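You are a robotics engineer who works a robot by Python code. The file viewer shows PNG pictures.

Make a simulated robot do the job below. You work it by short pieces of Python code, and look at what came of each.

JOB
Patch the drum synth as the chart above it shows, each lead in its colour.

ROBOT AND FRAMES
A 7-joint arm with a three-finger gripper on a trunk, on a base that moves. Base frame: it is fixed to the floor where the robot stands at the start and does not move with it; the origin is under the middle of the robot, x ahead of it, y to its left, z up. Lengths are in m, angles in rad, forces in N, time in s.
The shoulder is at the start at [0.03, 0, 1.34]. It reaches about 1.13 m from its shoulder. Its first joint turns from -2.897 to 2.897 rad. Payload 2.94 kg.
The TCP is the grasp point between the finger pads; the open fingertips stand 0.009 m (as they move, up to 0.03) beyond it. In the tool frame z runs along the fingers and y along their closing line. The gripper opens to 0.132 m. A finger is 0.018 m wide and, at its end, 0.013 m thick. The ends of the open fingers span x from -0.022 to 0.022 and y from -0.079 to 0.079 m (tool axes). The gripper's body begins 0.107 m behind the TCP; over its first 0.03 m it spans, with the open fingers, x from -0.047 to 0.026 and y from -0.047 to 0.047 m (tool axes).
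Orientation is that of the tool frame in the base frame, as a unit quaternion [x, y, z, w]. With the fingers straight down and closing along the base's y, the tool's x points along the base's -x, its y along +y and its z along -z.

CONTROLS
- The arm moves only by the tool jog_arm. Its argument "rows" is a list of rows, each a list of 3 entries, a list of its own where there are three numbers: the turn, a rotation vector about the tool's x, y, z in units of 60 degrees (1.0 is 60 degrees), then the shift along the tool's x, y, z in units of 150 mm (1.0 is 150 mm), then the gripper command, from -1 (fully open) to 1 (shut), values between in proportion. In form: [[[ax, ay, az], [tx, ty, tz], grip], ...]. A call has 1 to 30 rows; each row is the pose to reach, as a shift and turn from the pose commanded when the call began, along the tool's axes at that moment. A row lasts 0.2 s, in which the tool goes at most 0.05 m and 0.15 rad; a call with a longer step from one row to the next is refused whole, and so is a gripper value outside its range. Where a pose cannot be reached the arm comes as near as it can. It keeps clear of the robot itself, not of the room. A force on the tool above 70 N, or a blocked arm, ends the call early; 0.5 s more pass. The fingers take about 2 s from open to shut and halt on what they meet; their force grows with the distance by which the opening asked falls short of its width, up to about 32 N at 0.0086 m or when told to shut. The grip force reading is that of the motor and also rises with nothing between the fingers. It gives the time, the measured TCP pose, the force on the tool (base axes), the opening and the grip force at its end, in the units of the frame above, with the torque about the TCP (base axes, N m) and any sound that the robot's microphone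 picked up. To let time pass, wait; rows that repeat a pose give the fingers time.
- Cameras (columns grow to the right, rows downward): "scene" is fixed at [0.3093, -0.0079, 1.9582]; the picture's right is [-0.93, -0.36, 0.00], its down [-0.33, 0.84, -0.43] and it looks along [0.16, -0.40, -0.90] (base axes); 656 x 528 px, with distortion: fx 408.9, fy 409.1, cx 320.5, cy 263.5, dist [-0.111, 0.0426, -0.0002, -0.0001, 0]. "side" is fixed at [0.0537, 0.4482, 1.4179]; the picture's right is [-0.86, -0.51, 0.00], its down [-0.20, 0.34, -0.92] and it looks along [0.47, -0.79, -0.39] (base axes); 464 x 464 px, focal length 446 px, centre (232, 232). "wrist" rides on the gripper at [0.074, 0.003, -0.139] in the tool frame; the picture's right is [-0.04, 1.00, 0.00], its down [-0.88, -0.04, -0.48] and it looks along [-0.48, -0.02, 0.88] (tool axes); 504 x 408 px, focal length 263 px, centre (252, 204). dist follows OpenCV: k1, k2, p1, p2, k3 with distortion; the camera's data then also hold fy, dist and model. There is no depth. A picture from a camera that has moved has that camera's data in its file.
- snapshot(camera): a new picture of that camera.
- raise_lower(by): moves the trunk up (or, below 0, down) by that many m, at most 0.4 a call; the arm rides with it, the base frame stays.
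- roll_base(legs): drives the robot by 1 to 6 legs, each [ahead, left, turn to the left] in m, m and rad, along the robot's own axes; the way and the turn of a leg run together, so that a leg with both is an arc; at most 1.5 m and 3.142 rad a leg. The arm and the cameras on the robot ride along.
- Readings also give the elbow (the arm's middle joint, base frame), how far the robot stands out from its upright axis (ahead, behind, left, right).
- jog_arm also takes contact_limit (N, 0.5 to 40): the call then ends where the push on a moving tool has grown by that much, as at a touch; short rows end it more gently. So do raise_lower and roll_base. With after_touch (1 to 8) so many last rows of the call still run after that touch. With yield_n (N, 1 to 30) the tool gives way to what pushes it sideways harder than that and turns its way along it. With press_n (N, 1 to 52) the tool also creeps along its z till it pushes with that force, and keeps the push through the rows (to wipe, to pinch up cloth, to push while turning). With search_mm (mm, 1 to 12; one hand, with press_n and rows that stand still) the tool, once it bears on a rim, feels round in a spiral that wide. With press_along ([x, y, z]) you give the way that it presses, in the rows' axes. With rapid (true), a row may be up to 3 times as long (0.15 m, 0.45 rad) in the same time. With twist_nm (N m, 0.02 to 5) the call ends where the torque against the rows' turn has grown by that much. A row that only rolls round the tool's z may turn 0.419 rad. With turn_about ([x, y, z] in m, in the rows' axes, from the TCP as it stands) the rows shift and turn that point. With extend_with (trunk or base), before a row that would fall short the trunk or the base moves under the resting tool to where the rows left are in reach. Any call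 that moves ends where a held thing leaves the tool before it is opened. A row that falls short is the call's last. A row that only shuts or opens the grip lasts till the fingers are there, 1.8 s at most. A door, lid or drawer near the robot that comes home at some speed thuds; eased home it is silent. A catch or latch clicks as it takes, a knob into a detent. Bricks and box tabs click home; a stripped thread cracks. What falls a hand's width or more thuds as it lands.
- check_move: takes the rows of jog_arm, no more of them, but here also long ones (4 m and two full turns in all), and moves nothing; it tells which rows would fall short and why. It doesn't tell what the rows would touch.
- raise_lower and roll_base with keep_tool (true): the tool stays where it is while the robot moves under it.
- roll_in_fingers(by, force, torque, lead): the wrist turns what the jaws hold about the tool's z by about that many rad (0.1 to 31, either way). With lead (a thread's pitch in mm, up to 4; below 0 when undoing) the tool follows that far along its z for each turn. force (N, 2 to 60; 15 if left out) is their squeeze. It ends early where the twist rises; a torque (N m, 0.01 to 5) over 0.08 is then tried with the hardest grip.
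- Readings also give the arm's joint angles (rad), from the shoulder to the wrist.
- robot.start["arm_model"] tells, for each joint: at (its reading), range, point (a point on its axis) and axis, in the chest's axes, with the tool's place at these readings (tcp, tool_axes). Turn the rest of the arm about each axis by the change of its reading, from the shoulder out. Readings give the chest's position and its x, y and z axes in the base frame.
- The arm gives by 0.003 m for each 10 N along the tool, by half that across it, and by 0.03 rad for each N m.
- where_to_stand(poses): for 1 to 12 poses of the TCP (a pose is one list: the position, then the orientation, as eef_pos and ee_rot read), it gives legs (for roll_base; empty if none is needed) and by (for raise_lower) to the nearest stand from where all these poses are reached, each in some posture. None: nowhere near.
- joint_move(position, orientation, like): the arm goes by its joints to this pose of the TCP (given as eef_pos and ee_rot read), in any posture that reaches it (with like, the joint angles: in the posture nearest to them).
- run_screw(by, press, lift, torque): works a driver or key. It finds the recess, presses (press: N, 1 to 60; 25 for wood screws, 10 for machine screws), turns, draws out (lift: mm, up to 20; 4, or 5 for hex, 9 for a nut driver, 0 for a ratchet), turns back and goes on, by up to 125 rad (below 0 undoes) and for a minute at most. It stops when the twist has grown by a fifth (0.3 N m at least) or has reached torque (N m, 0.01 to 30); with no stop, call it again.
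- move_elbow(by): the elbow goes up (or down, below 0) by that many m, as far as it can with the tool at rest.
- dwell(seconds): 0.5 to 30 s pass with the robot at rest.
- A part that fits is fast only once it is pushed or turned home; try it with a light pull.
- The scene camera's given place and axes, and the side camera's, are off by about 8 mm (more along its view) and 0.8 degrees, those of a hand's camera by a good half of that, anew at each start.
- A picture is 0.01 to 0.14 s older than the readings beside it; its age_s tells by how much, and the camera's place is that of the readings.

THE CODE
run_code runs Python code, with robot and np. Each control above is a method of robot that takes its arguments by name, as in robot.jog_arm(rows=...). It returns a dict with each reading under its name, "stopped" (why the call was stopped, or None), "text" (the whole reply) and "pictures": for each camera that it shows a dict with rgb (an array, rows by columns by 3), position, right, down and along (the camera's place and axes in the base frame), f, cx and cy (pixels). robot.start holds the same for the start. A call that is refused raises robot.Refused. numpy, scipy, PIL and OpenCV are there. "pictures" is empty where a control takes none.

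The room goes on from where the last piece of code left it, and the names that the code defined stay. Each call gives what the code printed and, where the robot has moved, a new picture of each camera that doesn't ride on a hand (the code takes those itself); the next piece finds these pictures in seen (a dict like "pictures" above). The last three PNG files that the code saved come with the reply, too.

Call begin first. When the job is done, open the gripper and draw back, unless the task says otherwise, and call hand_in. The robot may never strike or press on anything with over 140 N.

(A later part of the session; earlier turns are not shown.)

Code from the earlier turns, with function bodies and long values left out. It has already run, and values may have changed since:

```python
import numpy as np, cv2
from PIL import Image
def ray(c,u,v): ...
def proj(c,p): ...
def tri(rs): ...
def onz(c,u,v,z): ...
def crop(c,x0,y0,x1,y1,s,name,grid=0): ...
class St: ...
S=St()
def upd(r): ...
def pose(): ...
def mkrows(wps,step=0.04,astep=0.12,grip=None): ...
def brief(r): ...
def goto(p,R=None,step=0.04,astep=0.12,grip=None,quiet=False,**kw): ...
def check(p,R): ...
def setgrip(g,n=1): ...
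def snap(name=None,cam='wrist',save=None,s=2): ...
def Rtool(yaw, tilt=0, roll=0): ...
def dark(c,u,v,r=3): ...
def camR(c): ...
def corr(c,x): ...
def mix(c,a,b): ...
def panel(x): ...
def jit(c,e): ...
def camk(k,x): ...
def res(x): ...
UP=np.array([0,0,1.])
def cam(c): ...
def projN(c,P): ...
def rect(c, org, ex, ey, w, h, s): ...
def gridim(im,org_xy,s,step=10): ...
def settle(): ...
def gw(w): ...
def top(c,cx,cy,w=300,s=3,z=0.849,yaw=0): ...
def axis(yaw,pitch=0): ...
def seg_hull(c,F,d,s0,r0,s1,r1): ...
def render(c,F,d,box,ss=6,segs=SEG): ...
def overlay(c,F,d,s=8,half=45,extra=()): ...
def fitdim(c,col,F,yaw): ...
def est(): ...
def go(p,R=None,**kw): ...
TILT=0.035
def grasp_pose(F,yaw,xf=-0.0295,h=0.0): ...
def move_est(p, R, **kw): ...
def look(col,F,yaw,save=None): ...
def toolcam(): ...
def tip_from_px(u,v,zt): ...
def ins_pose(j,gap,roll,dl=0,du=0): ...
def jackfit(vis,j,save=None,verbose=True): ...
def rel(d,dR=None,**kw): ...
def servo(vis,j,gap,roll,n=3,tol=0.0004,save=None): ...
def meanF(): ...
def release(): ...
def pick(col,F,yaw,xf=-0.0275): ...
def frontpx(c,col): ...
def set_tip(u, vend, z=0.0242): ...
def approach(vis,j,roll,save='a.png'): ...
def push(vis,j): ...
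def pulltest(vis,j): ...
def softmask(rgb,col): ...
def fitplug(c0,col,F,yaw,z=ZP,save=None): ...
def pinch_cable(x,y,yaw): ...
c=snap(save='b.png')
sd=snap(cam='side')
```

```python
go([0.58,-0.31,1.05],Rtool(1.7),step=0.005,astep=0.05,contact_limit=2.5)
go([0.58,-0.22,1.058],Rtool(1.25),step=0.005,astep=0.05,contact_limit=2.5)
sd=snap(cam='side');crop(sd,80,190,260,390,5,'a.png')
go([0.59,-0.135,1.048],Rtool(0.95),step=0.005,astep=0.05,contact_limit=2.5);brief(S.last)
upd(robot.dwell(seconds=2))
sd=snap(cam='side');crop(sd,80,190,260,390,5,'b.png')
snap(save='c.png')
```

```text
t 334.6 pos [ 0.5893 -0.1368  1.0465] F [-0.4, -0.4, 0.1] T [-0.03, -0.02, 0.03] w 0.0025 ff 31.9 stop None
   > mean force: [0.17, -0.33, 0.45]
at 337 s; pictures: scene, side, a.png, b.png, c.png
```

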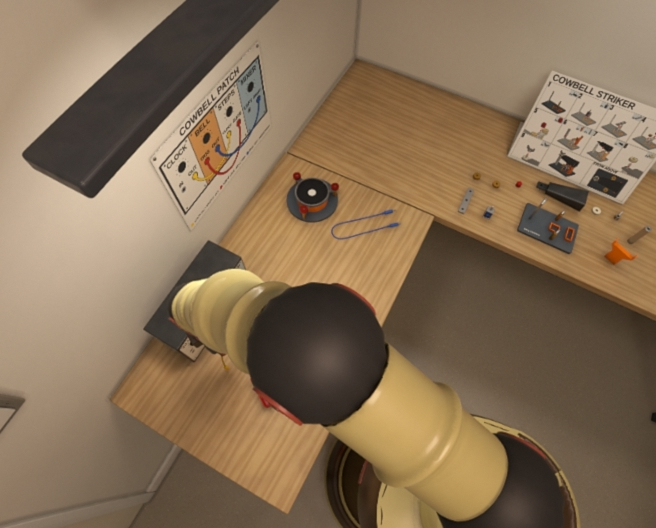

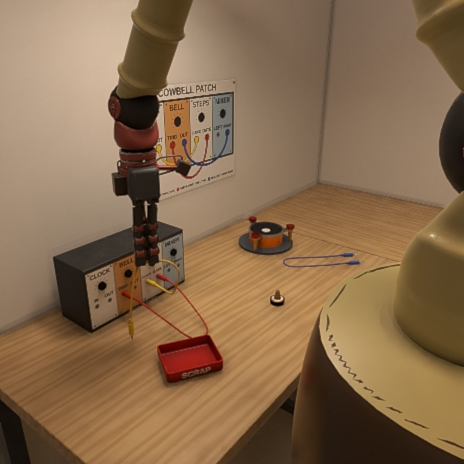

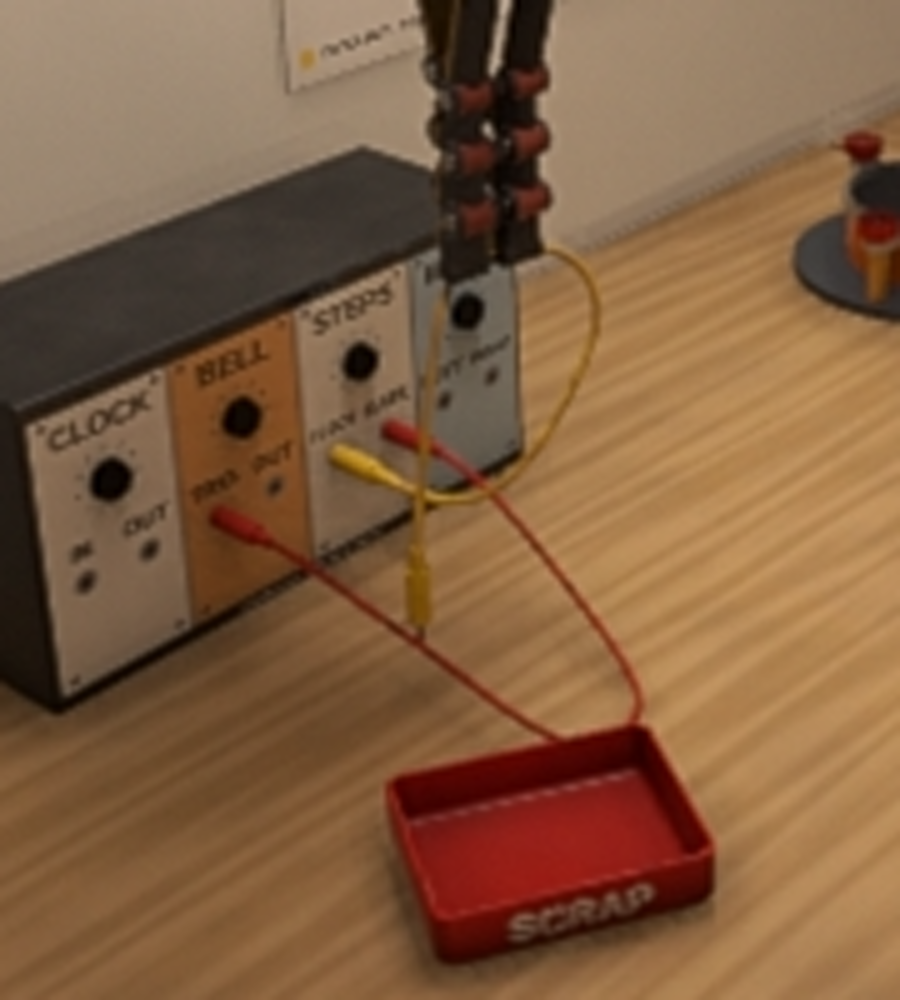

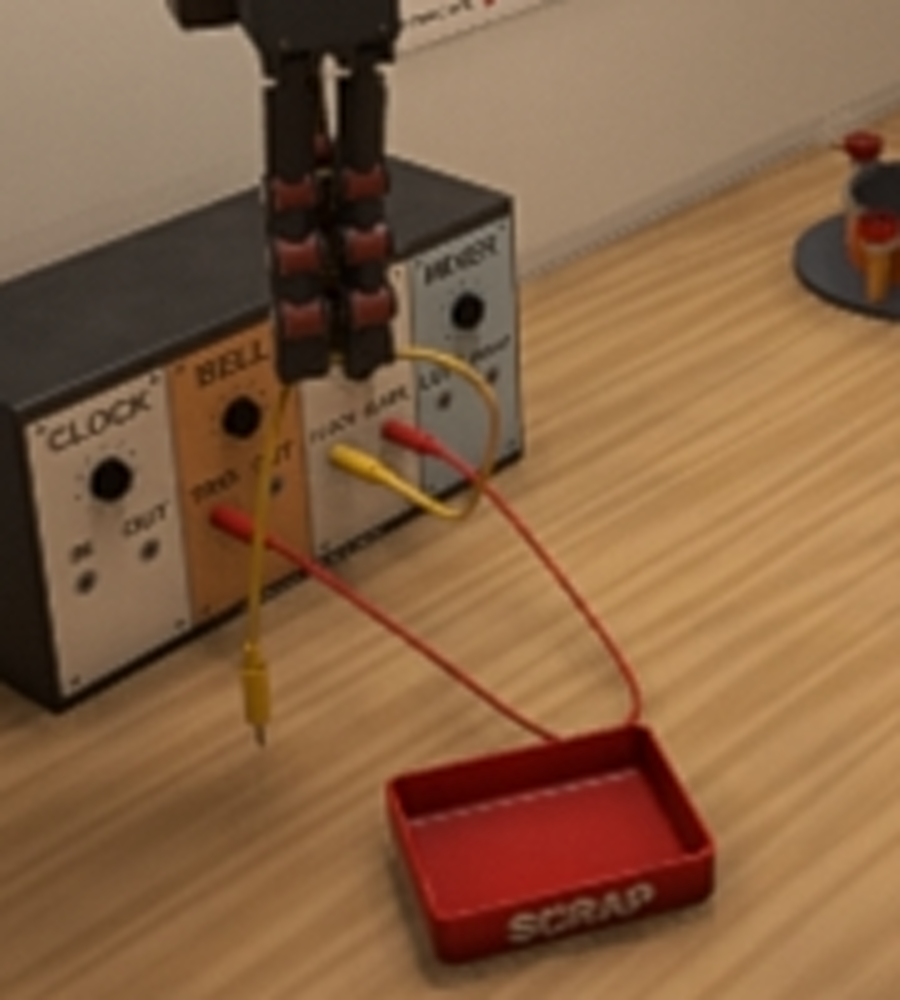

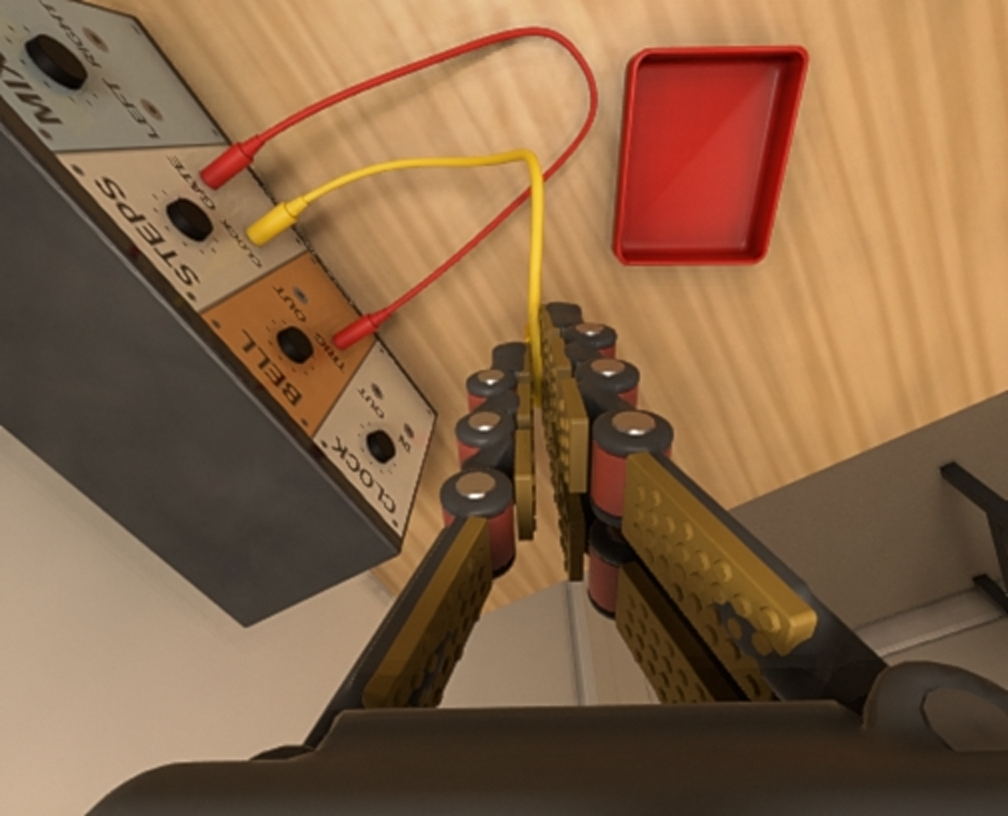

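```python
h=axis(0.92)
p0=np.array([0.625,-0.10,1.035])
go(p0,Rtool(0.92),step=0.005,contact_limit=2.5);upd(robot.dwell(seconds=1))
go(p0-h*0.008-UP*0.015,Rtool(0.92),step=0.003,contact_limit=2.5)
sd=snap(cam='side');crop(sd,60,210,240,390,5,'a.png')
go(p0-h*0.05-UP*0.04,Rtool(0.92),step=0.004,contact_limit=2.5)
sd=snap(cam='side');crop(sd,60,210,240,390,5,'b.png')
go(p0-h*0.09-UP*0.075,Rtool(0.92),step=0.004,contact_limit=2.5);brief(S.last)
sd=snap(cam='side');crop(sd,60,210,240,390,5,'c.png')
```

```text
t 351.7 pos [ 0.5692 -0.1703  0.9601] F [-0.9, 0.2, -0.3] T [0.01, 0.03, 0.04] w 0.0027 ff 32.0 stop None
   > mean force: [-0.21, 0.13, -0.26]
at 352 s; pictures: scene, side, a.png, b.png, c.png
```

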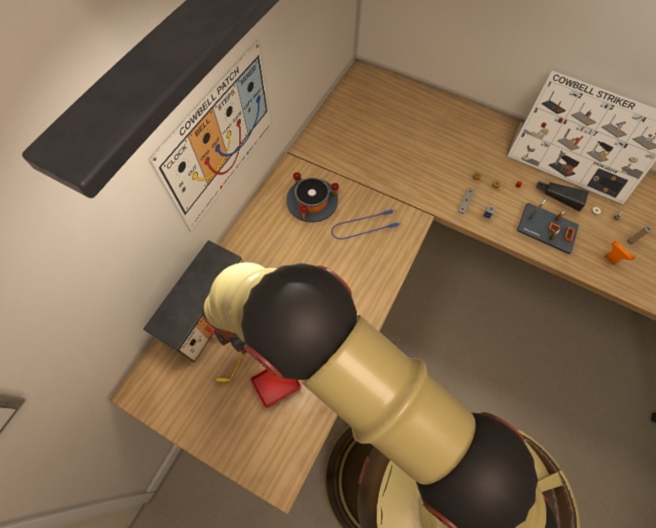

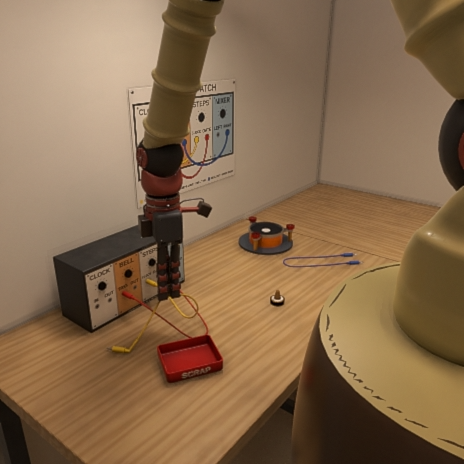

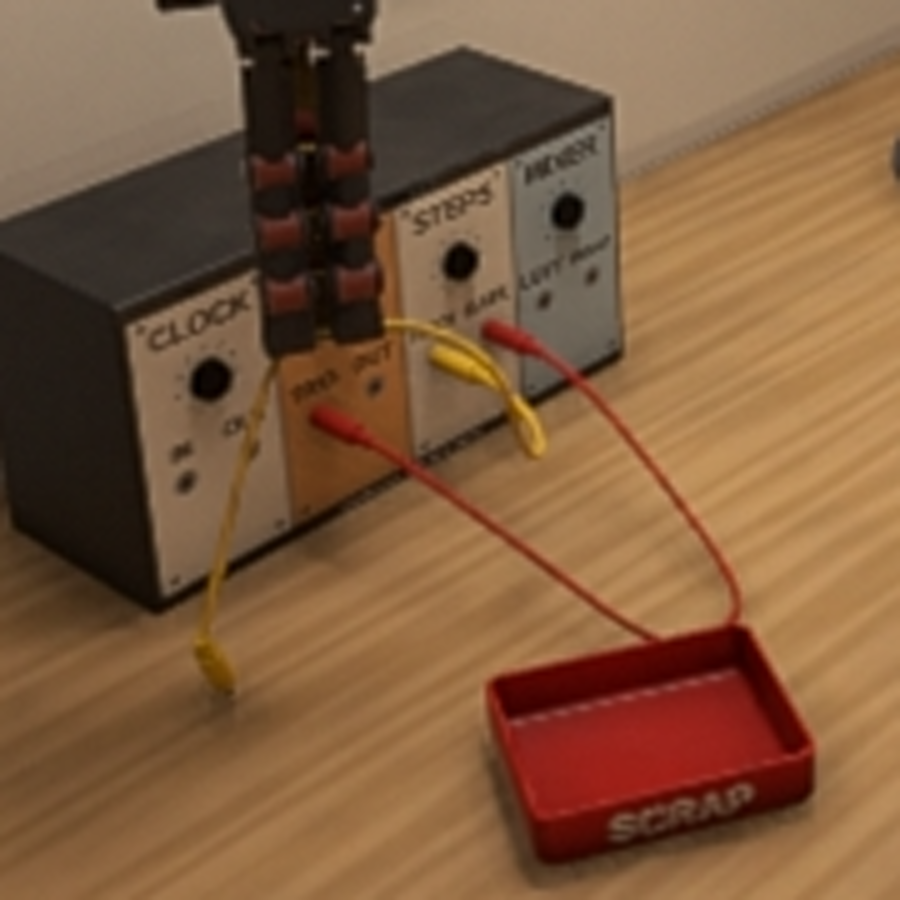

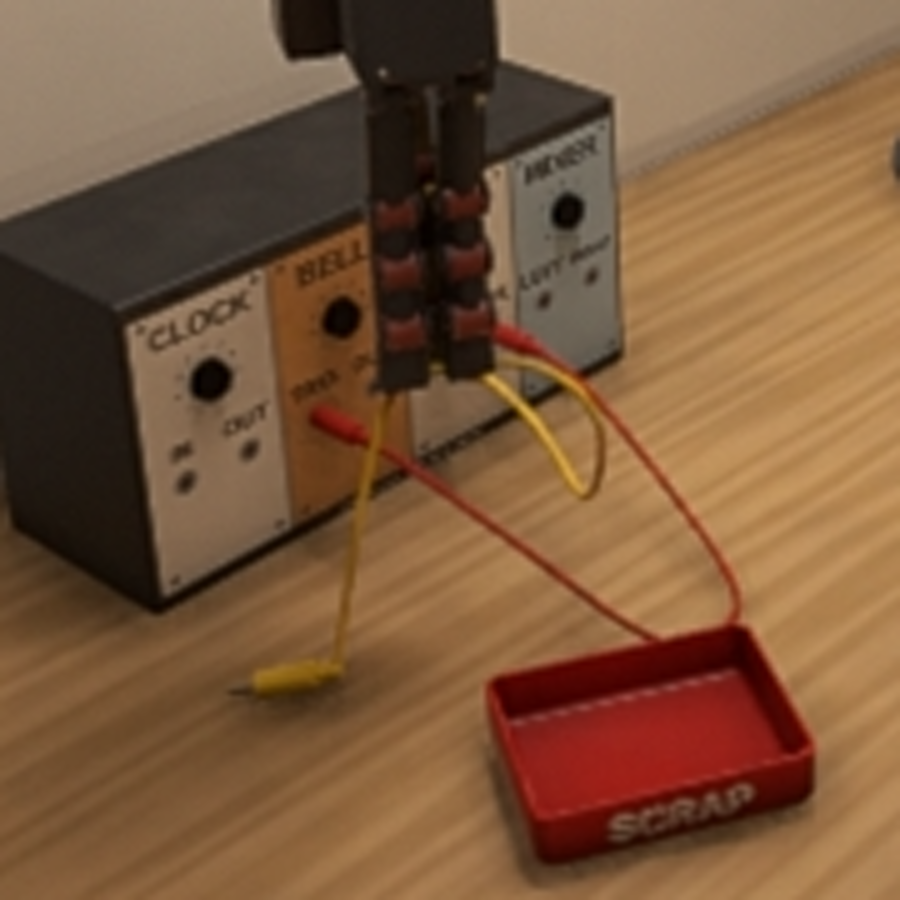

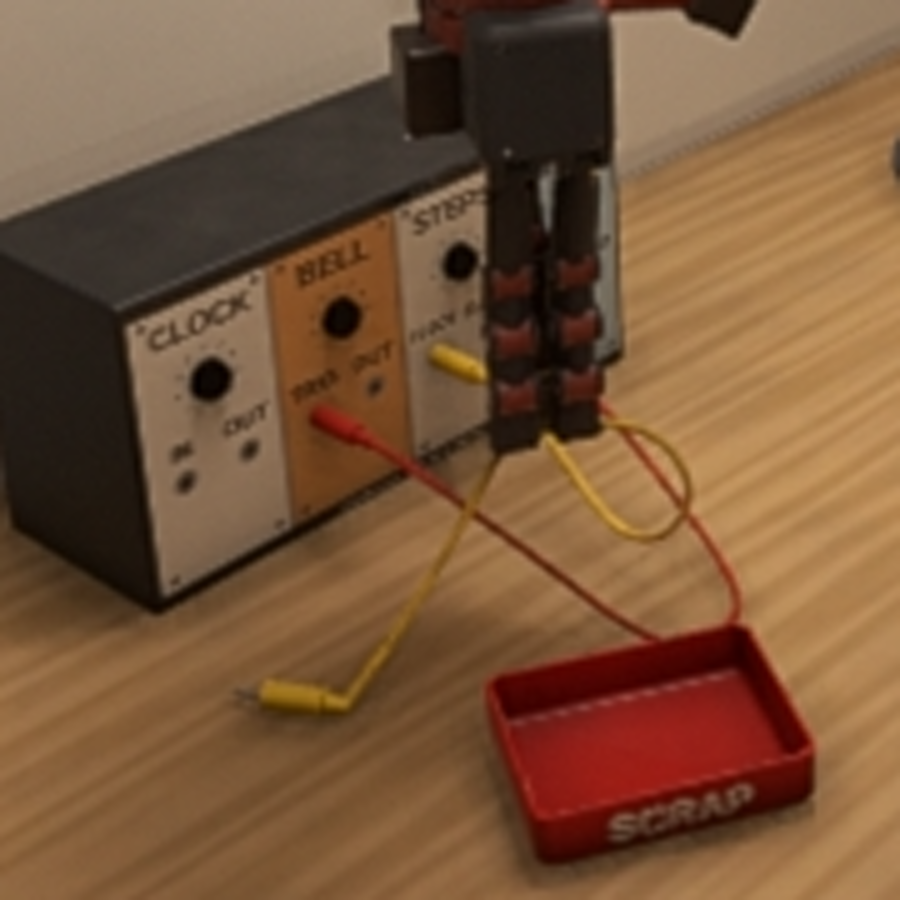

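```python
go(p0-h*0.125-UP*0.11,Rtool(0.92),step=0.004,contact_limit=2.5)
go(p0-h*0.145-UP*0.135,Rtool(0.92),step=0.004,contact_limit=2.5);brief(S.last)
sd=snap(cam='side');crop(sd,60,210,240,390,5,'c.png')
setgrip(gw(0.021));settle()
rel([0,0,0.05],step=0.01)
go([0.60,-0.115,0.95],Rtool(0.75,TILT))
c=snap(save='a.png')
Image.fromarray(top(c,0.60,-0.11,w=220,s=4,z=0.849)).save('b.png')
```

```text
t 358.0 pos [ 0.5369 -0.217   0.901 ] F [-0.1, -0.4, 0.2] T [0.0, 0.03, 0.01] w 0.0027 ff 31.5 stop None
   > mean force: [-0.1, 0.03, 0.68]
t 358.9 pos [ 0.5381 -0.2165  0.9006] F [0.2, 0.1, 0.7] T [-0.01, 0.03, 0.0] w 0.0208 ff 0.7 stop None
   > mean force: [0.15, -0.08, 0.44]
   > joints allow a turn about the tool's z of: [4.189, -1.571]
at 364 s; pictures: scene, side, c.png, a.png, b.png
```

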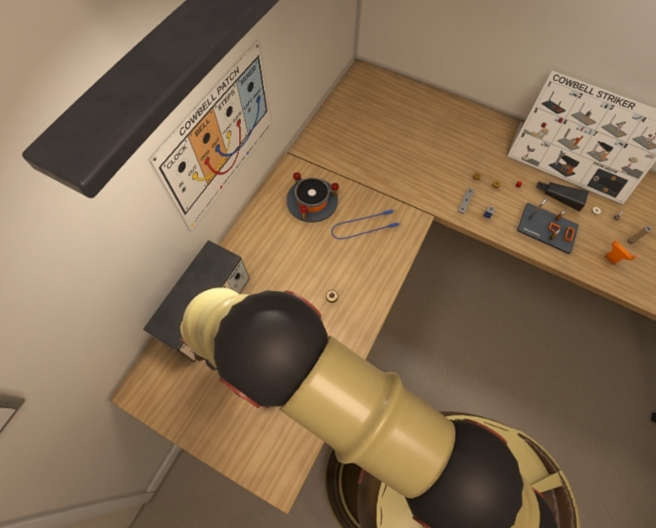

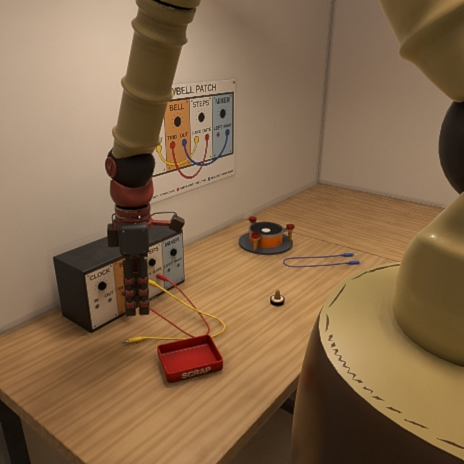

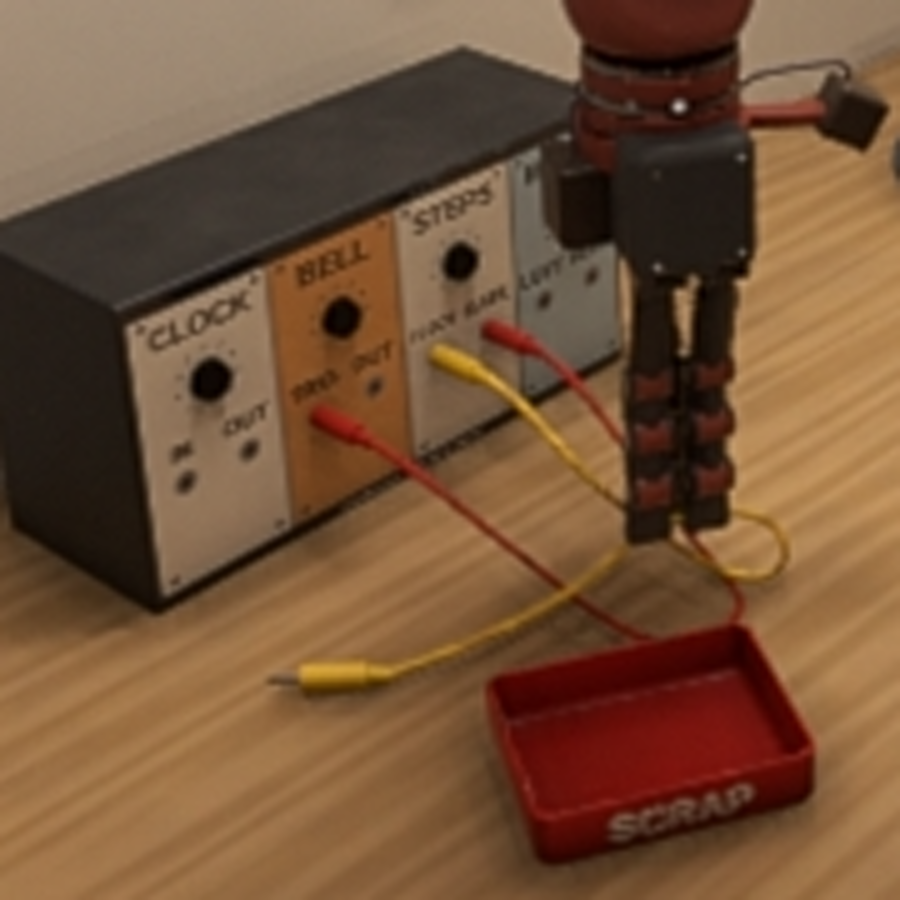

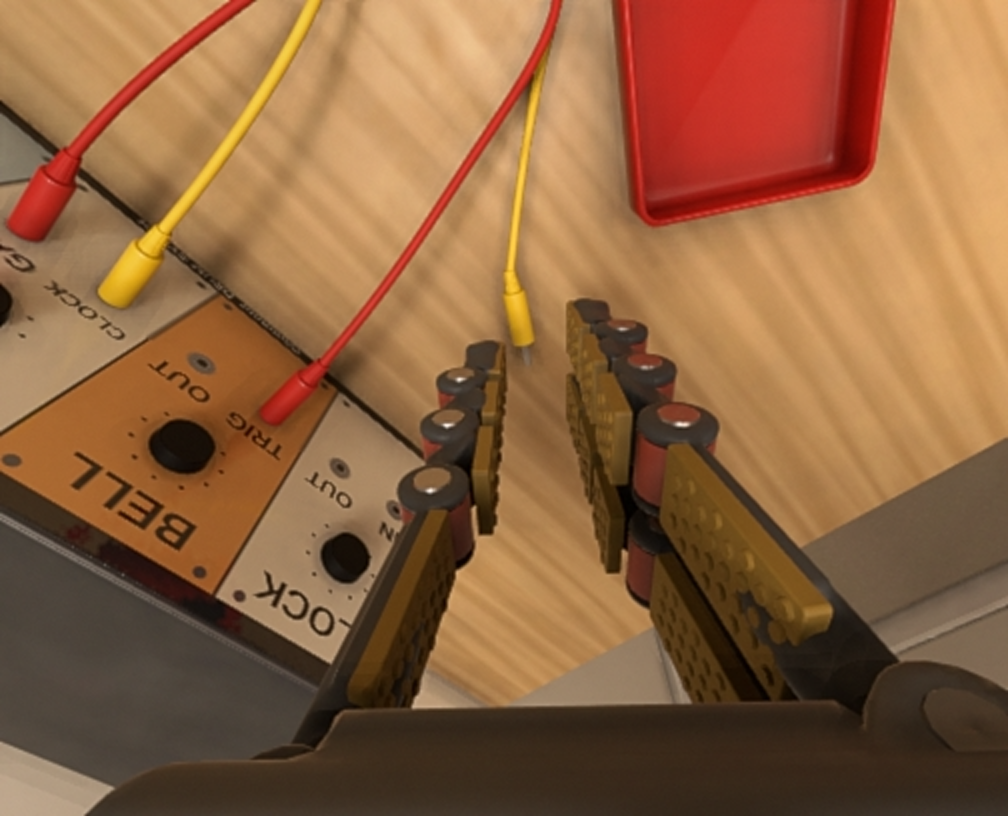

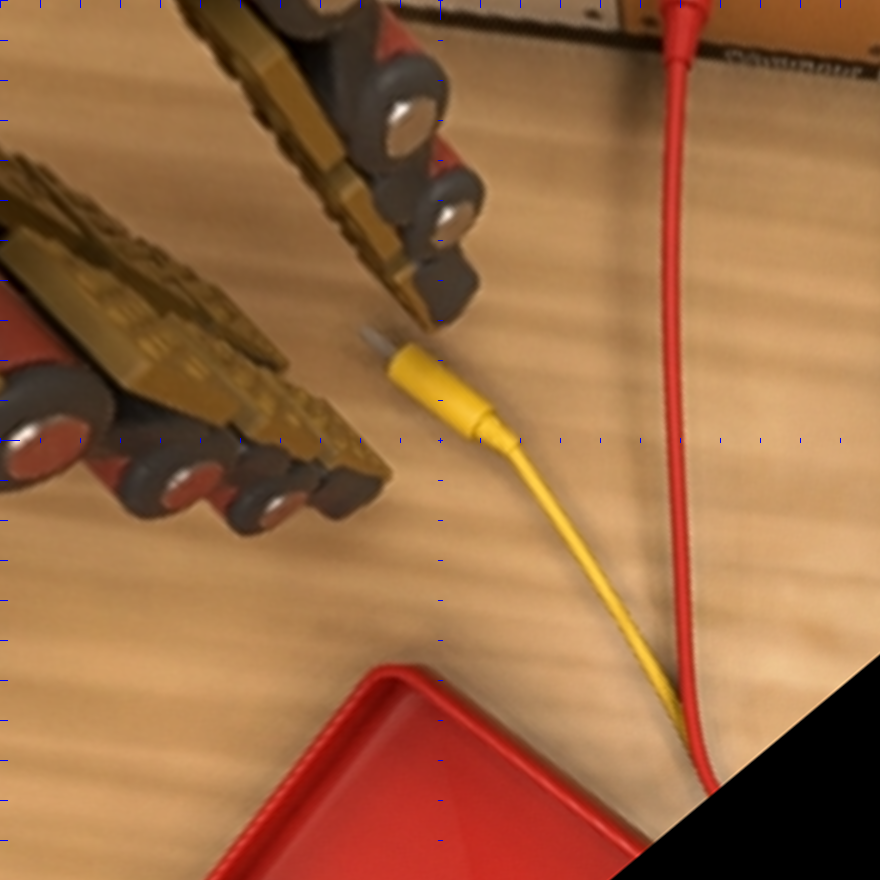

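```python
F,yaw,_=look('y',[0.62,-0.10],0.9)
pick('y',F,yaw,xf=-0.0275)
c=snap('h4',save='a.png');crop(c,225,170,315,280,8,'c.png');print(frontpx(c,'y'))
```

```text
plug [ 0.6219 -0.1031  0.849 ] 0.889 in tool [-19.6173  -5.3656 101.1329] dir [-0.9893  0.142   0.0341] tcp [ 0.601  -0.1146  0.9494]
plug [ 0.6231 -0.1055  0.849 ] 0.871 in tool [-24.8464  -2.1837  43.5232] dir [-0.9993 -0.02    0.0349] tcp [ 0.6048 -0.1247  0.8916]
plug [ 0.6222 -0.1056  0.849 ] 0.867 in tool [-27.6393  -0.4944  26.7713] dir [-0.9996 -0.006   0.0288] tcp [ 0.6036 -0.127   0.875 ]
t 373.0 pos [ 0.6038 -0.1292  0.8692] F [-0.9, 0.1, 0.0] T [0.0, 0.03, -0.02] w 0.0208 ff 0.0 stop stopped in row 4: the force on the tool changed by as much as was asked; the commanded pose now lies on the row's line, as far along as the tool got
   > joints allow a turn about the tool's z of: [4.189, -1.745]
   > stopped in row 4: the force on the tool changed by as much as was asked; the commanded pose now lies on the row's line, as far along as the tool got
plug [ 0.6225 -0.107   0.849 ] 0.867 in tool [-29.0637   0.4208  22.1139] dir [-0.9994  0.003   0.0342] tcp [ 0.6034 -0.1298  0.8701]
t 375.8 pos [ 0.6054 -0.1272  0.8693] F [-0.2, 0.2, 0.2] T [-0.01, 0.01, -0.01] w 0.0208 ff 0.0 stop stopped in row 3: the force on the tool changed by as much as was asked; the commanded pose now lies on the row's line, as far along as the tool got
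   > joints allow a turn about the tool's z of: [4.189, -1.745]
   > stopped in row 3: the force on the tool changed by as much as was asked; the commanded pose now lies on the row's line, as far along as the tool got
plug [ 0.6227 -0.1071  0.849 ] 0.864 in tool [-26.3552  -0.8735  21.2494] dir [-0.9992 -0.0097  0.039 ] tcp [ 0.6047 -0.1274  0.8692]
t 377.2 pos [ 0.6058 -0.1272  0.8694] F [0.9, 0.4, 1.1] T [0.03, -0.01, 0.01] w 0.0108 ff 30.6 stop None
   > mean force: [-0.05, 0.07, 0.26]
   > joints allow a turn about the tool's z of: [4.189, -1.745]
t 377.5 pos [ 0.6057 -0.1272  0.8694] F [-1.1, -0.1, 0.2] T [0.0, -0.02, 0.01] w 0.0108 ff 32.1 stop None
   > mean force: [-0.52, -0.18, -0.27]
   > joints allow a turn about the tool's z of: [4.189, -1.745]
t 379.2 pos [ 0.6047 -0.1266  0.8988] F [-0.2, -0.7, -0.6] T [0.0, 0.02, -0.03] w 0.0108 ff 32.0 stop None
   > mean force: [0.07, 0.28, -0.3]
(np.float64(267.72814674446084), np.float64(224.6807962656021))
at 379 s; pictures: scene, side, b.png, a.png, c.png
```

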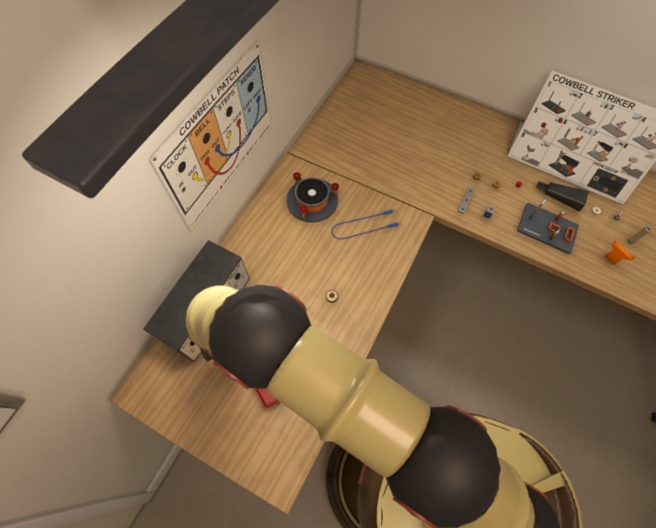

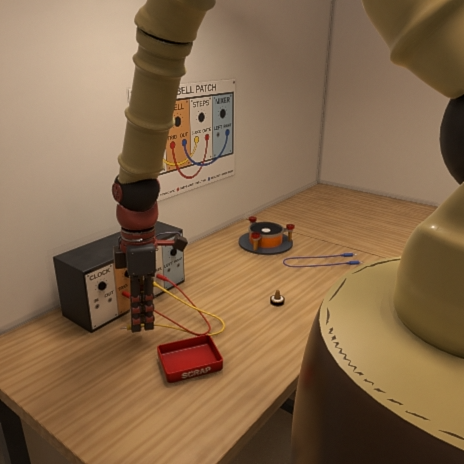

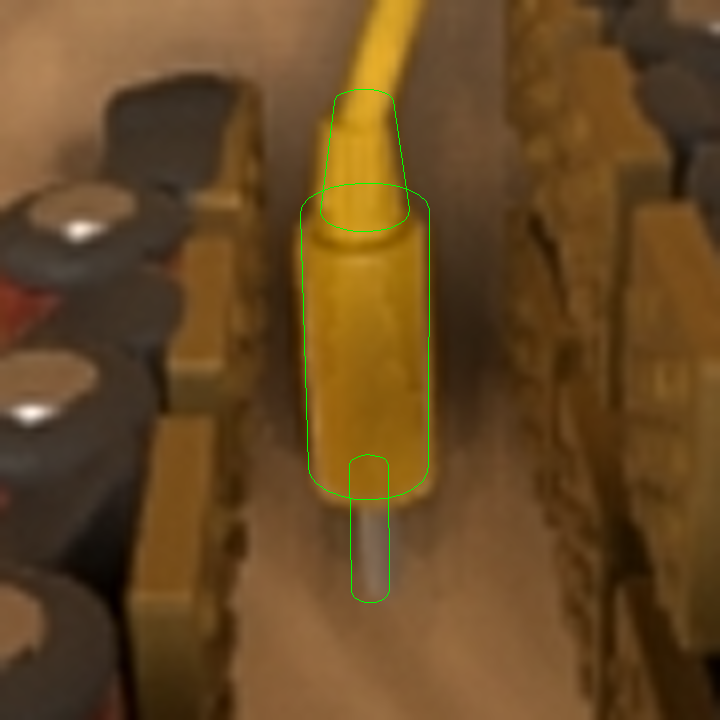

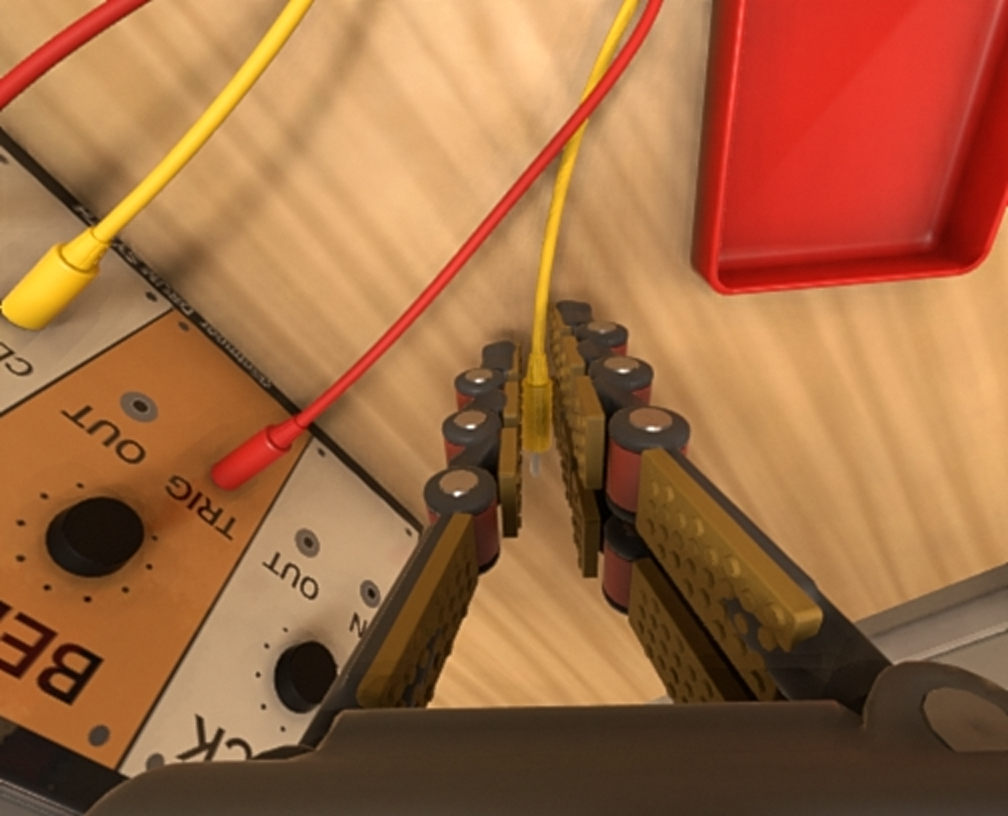

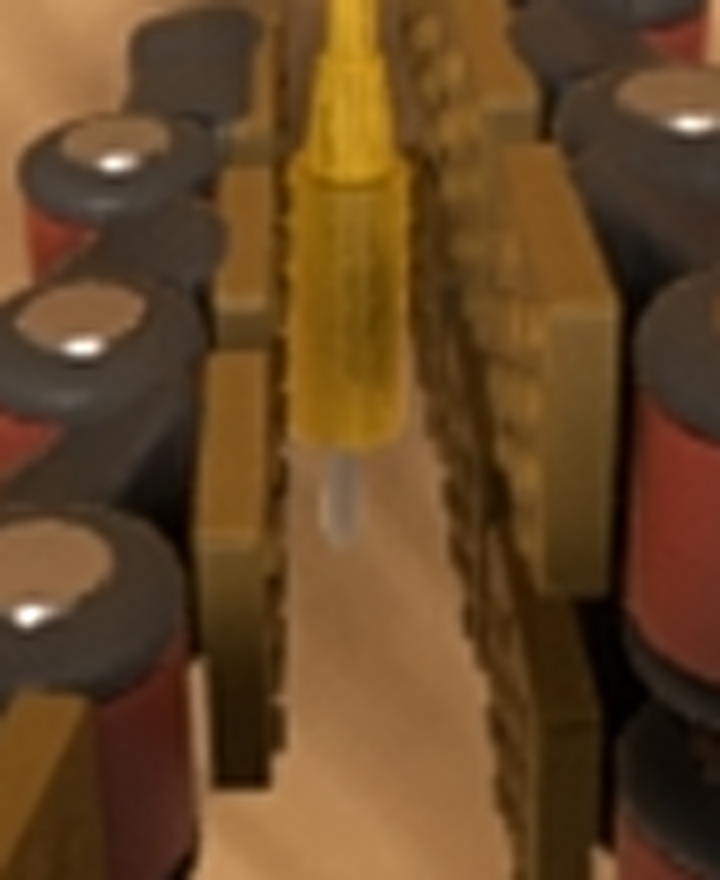

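```python
set_tip(267.1,237.8)
go([0.605,-0.115,0.922],Rtool(0.3,TILT),step=0.01,astep=0.08)
move_est(*ins_pose(2,0.02,0.28),step=0.01,astep=0.08,contact_limit=5);brief(S.last);print(S.last['joint angles'])
jackfit([2,7,8],2,save='a.png')
```

```text
tip [-45.0434   0.0108  24.2   ]
t 384.4 pos [ 0.6369 -0.1361  0.9209] F [1.4, 0.4, -0.5] T [0.0, 0.02, 0.02] w 0.0108 ff 31.6 stop None
   > mean force: [-0.12, -0.2, -0.4]
[0.339, 0.796, 0.494, 1.363, 0.531, 0.574, -0.67]
gap,left,up mm [21.6448  0.7865  0.6851] dir l,u [-0.0055  0.0017] cost 26.2 corr [-0.8782  0.4786 -0.6494]
at 384 s; pictures: scene, side, a.png
```

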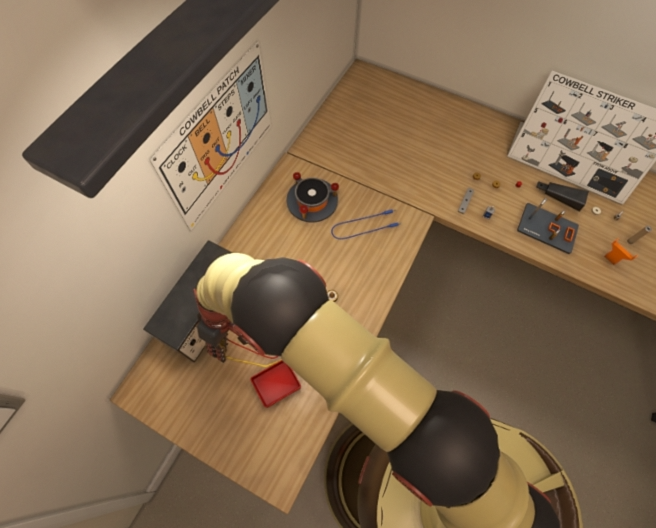

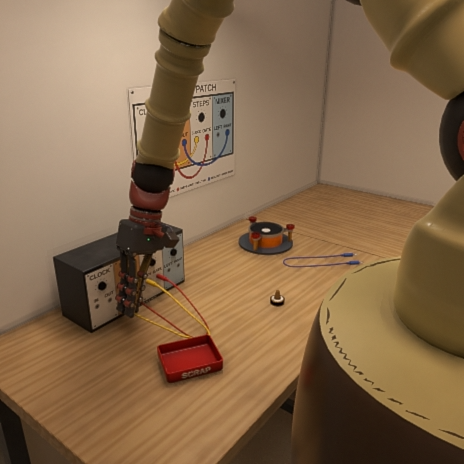

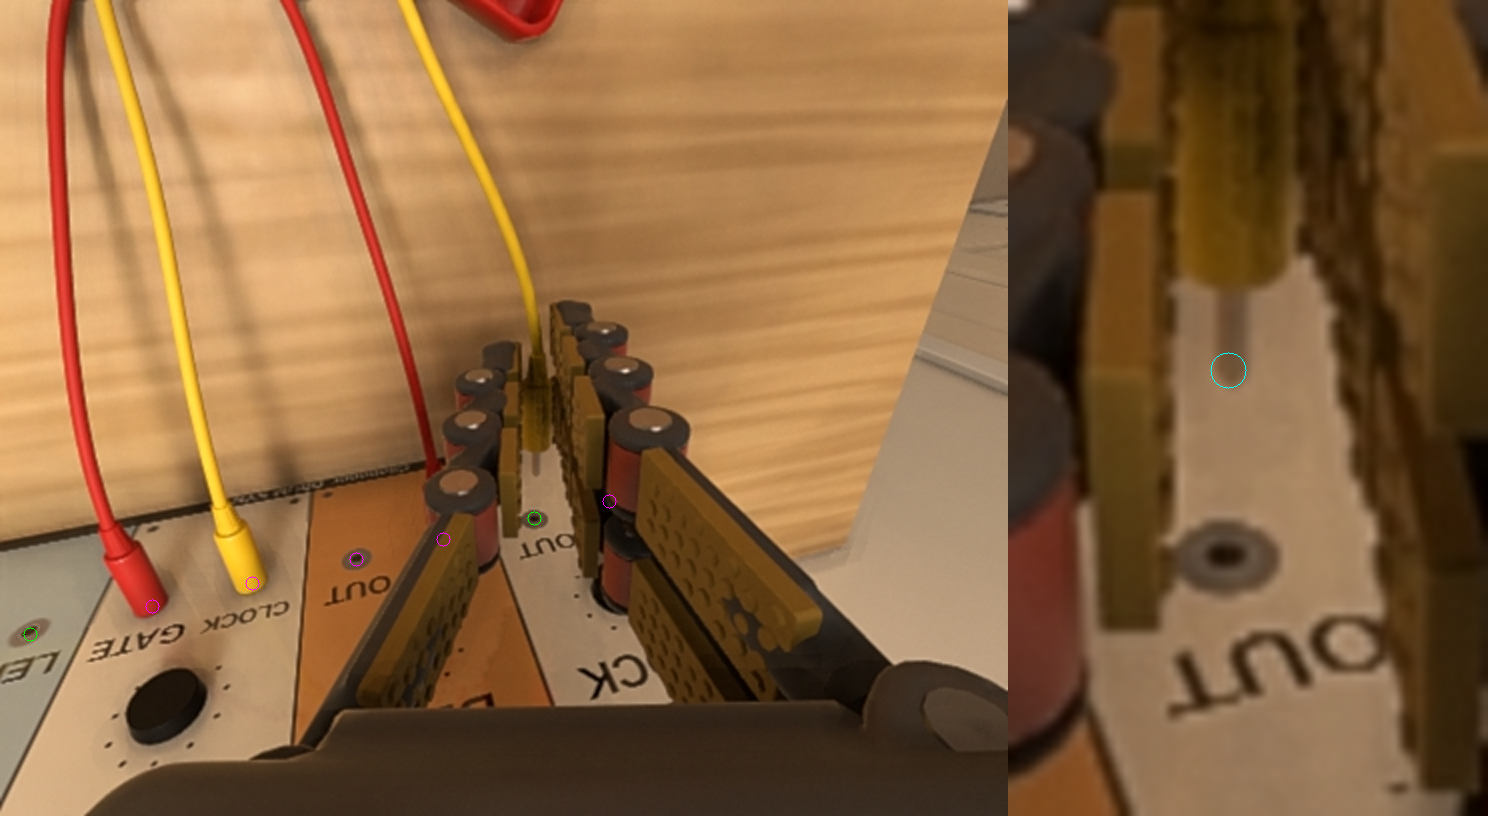

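```python
set_tip(267.3,237.7)
o=approach([2,4],2,0.28)
```

```text
tip [-44.9572   0.164   24.2   ]
gap,left,up mm [21.8102  0.7879  0.7743] dir l,u [0.0007 0.0018] cost 0.3 corr [-0.9684  0.0995 -0.588 ]
gap,left,up mm [ 4.8588  0.367  -1.6402] dir l,u [-0.0006  0.0012] cost 0.8 corr [-1.1494 -0.0571  1.2699]
gap,left,up mm [ 4.7811 -0.0007  0.4352] dir l,u [0.     0.0011] cost 0.6 corr [-1.2314 -0.6658 -0.732 ]
t 390.0 pos [ 0.6612 -0.1403  0.9198] F [-0.3, 1.1, -0.6] T [0.03, 0.03, 0.07] w 0.0108 ff 32.0 stop stopped in row 10: the force on the tool changed by as much as was asked; the commanded pose now lies on the row's line, as far along as the tool got
   > joints allow a turn about the tool's z of: [3.665, -2.443]
   > stopped in row 10: the force on the tool changed by as much as was asked; the commanded pose now lies on the row's line, as far along as the tool got
F [-0.0743  1.0691 -0.32  ]
gap,left,up mm [-3.0902 -0.2877 -0.7722] dir l,u [ 0.0014 -0.0001] cost 0.3 corr [-0.6717  0.6318 -0.6611]
at 391 s; pictures: scene, side, b.png, a.png
```

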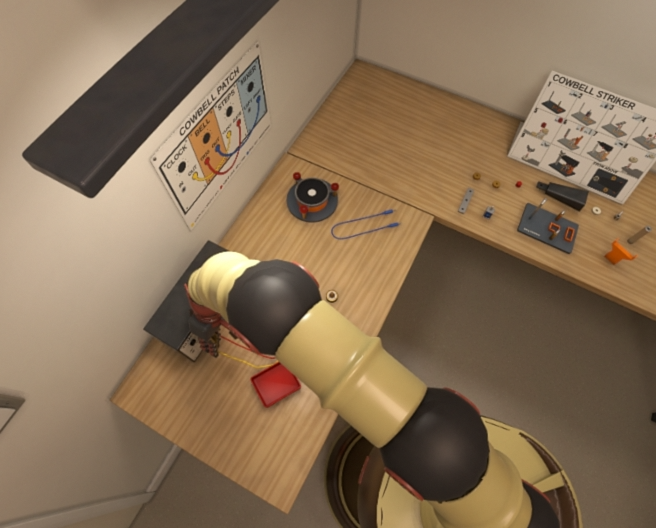

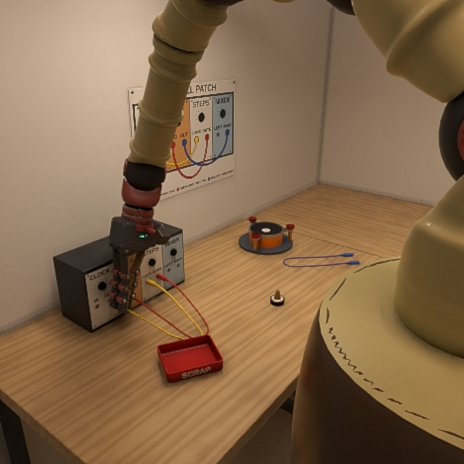

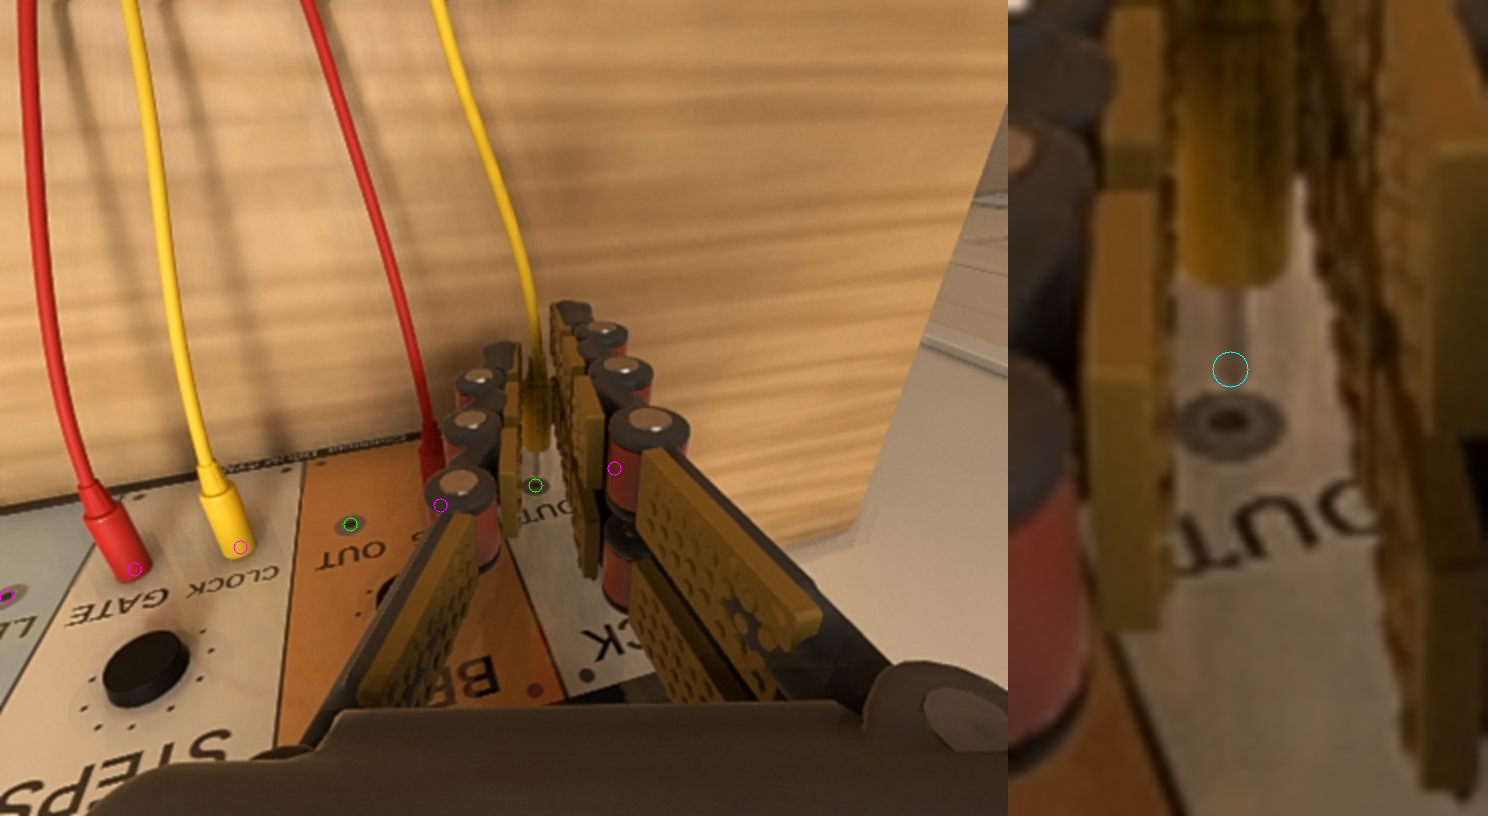

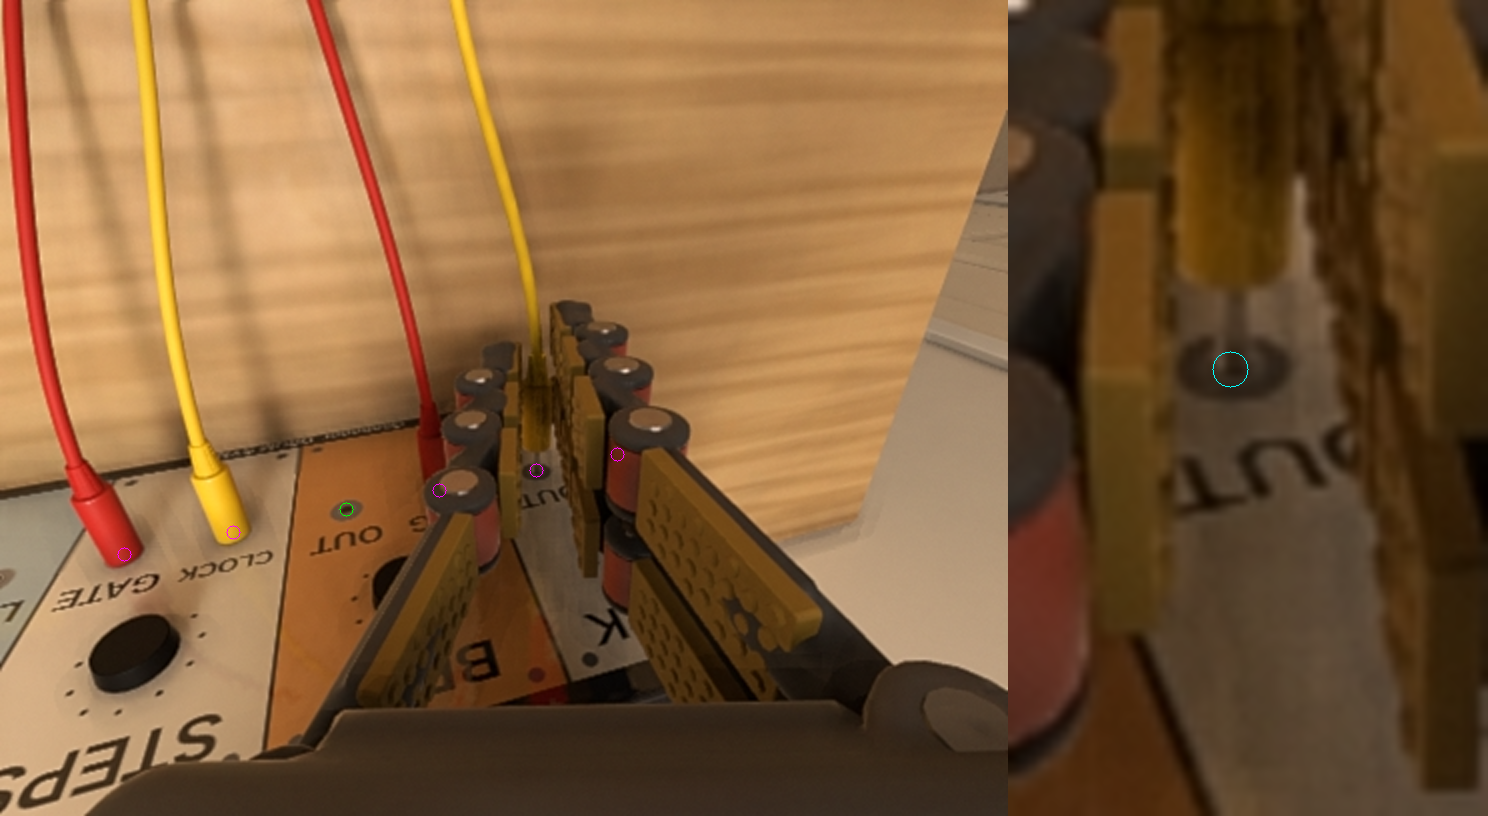

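```python
ok=push([4],2);print(ok)
```

```text
F [-2.9509  2.4602  0.45  ] gap,l,u [-4.6864 -0.3217 -0.3926] snap False
F [-2.0954 -0.7278 -0.48  ] gap,l,u [-8.1043 -0.3605 -0.8712] snap False
F [-6.6109 -1.3676  1.8   ] gap,l,u [-8.9259 -0.0648 -1.0106] snap False
F [-8.4468 -1.1153  0.44  ] gap,l,u [-9.6399  0.0094 -1.3749] snap False
F [-14.8839  -0.2638   2.6   ] gap,l,u [-10.7995   0.0031  -2.0515] snap False
F [-11.5955  -1.6433  -0.36  ] gap,l,u [-14.1305  -0.1233  -1.7799] snap True
True
at 406 s; pictures: scene, side, a.png
```

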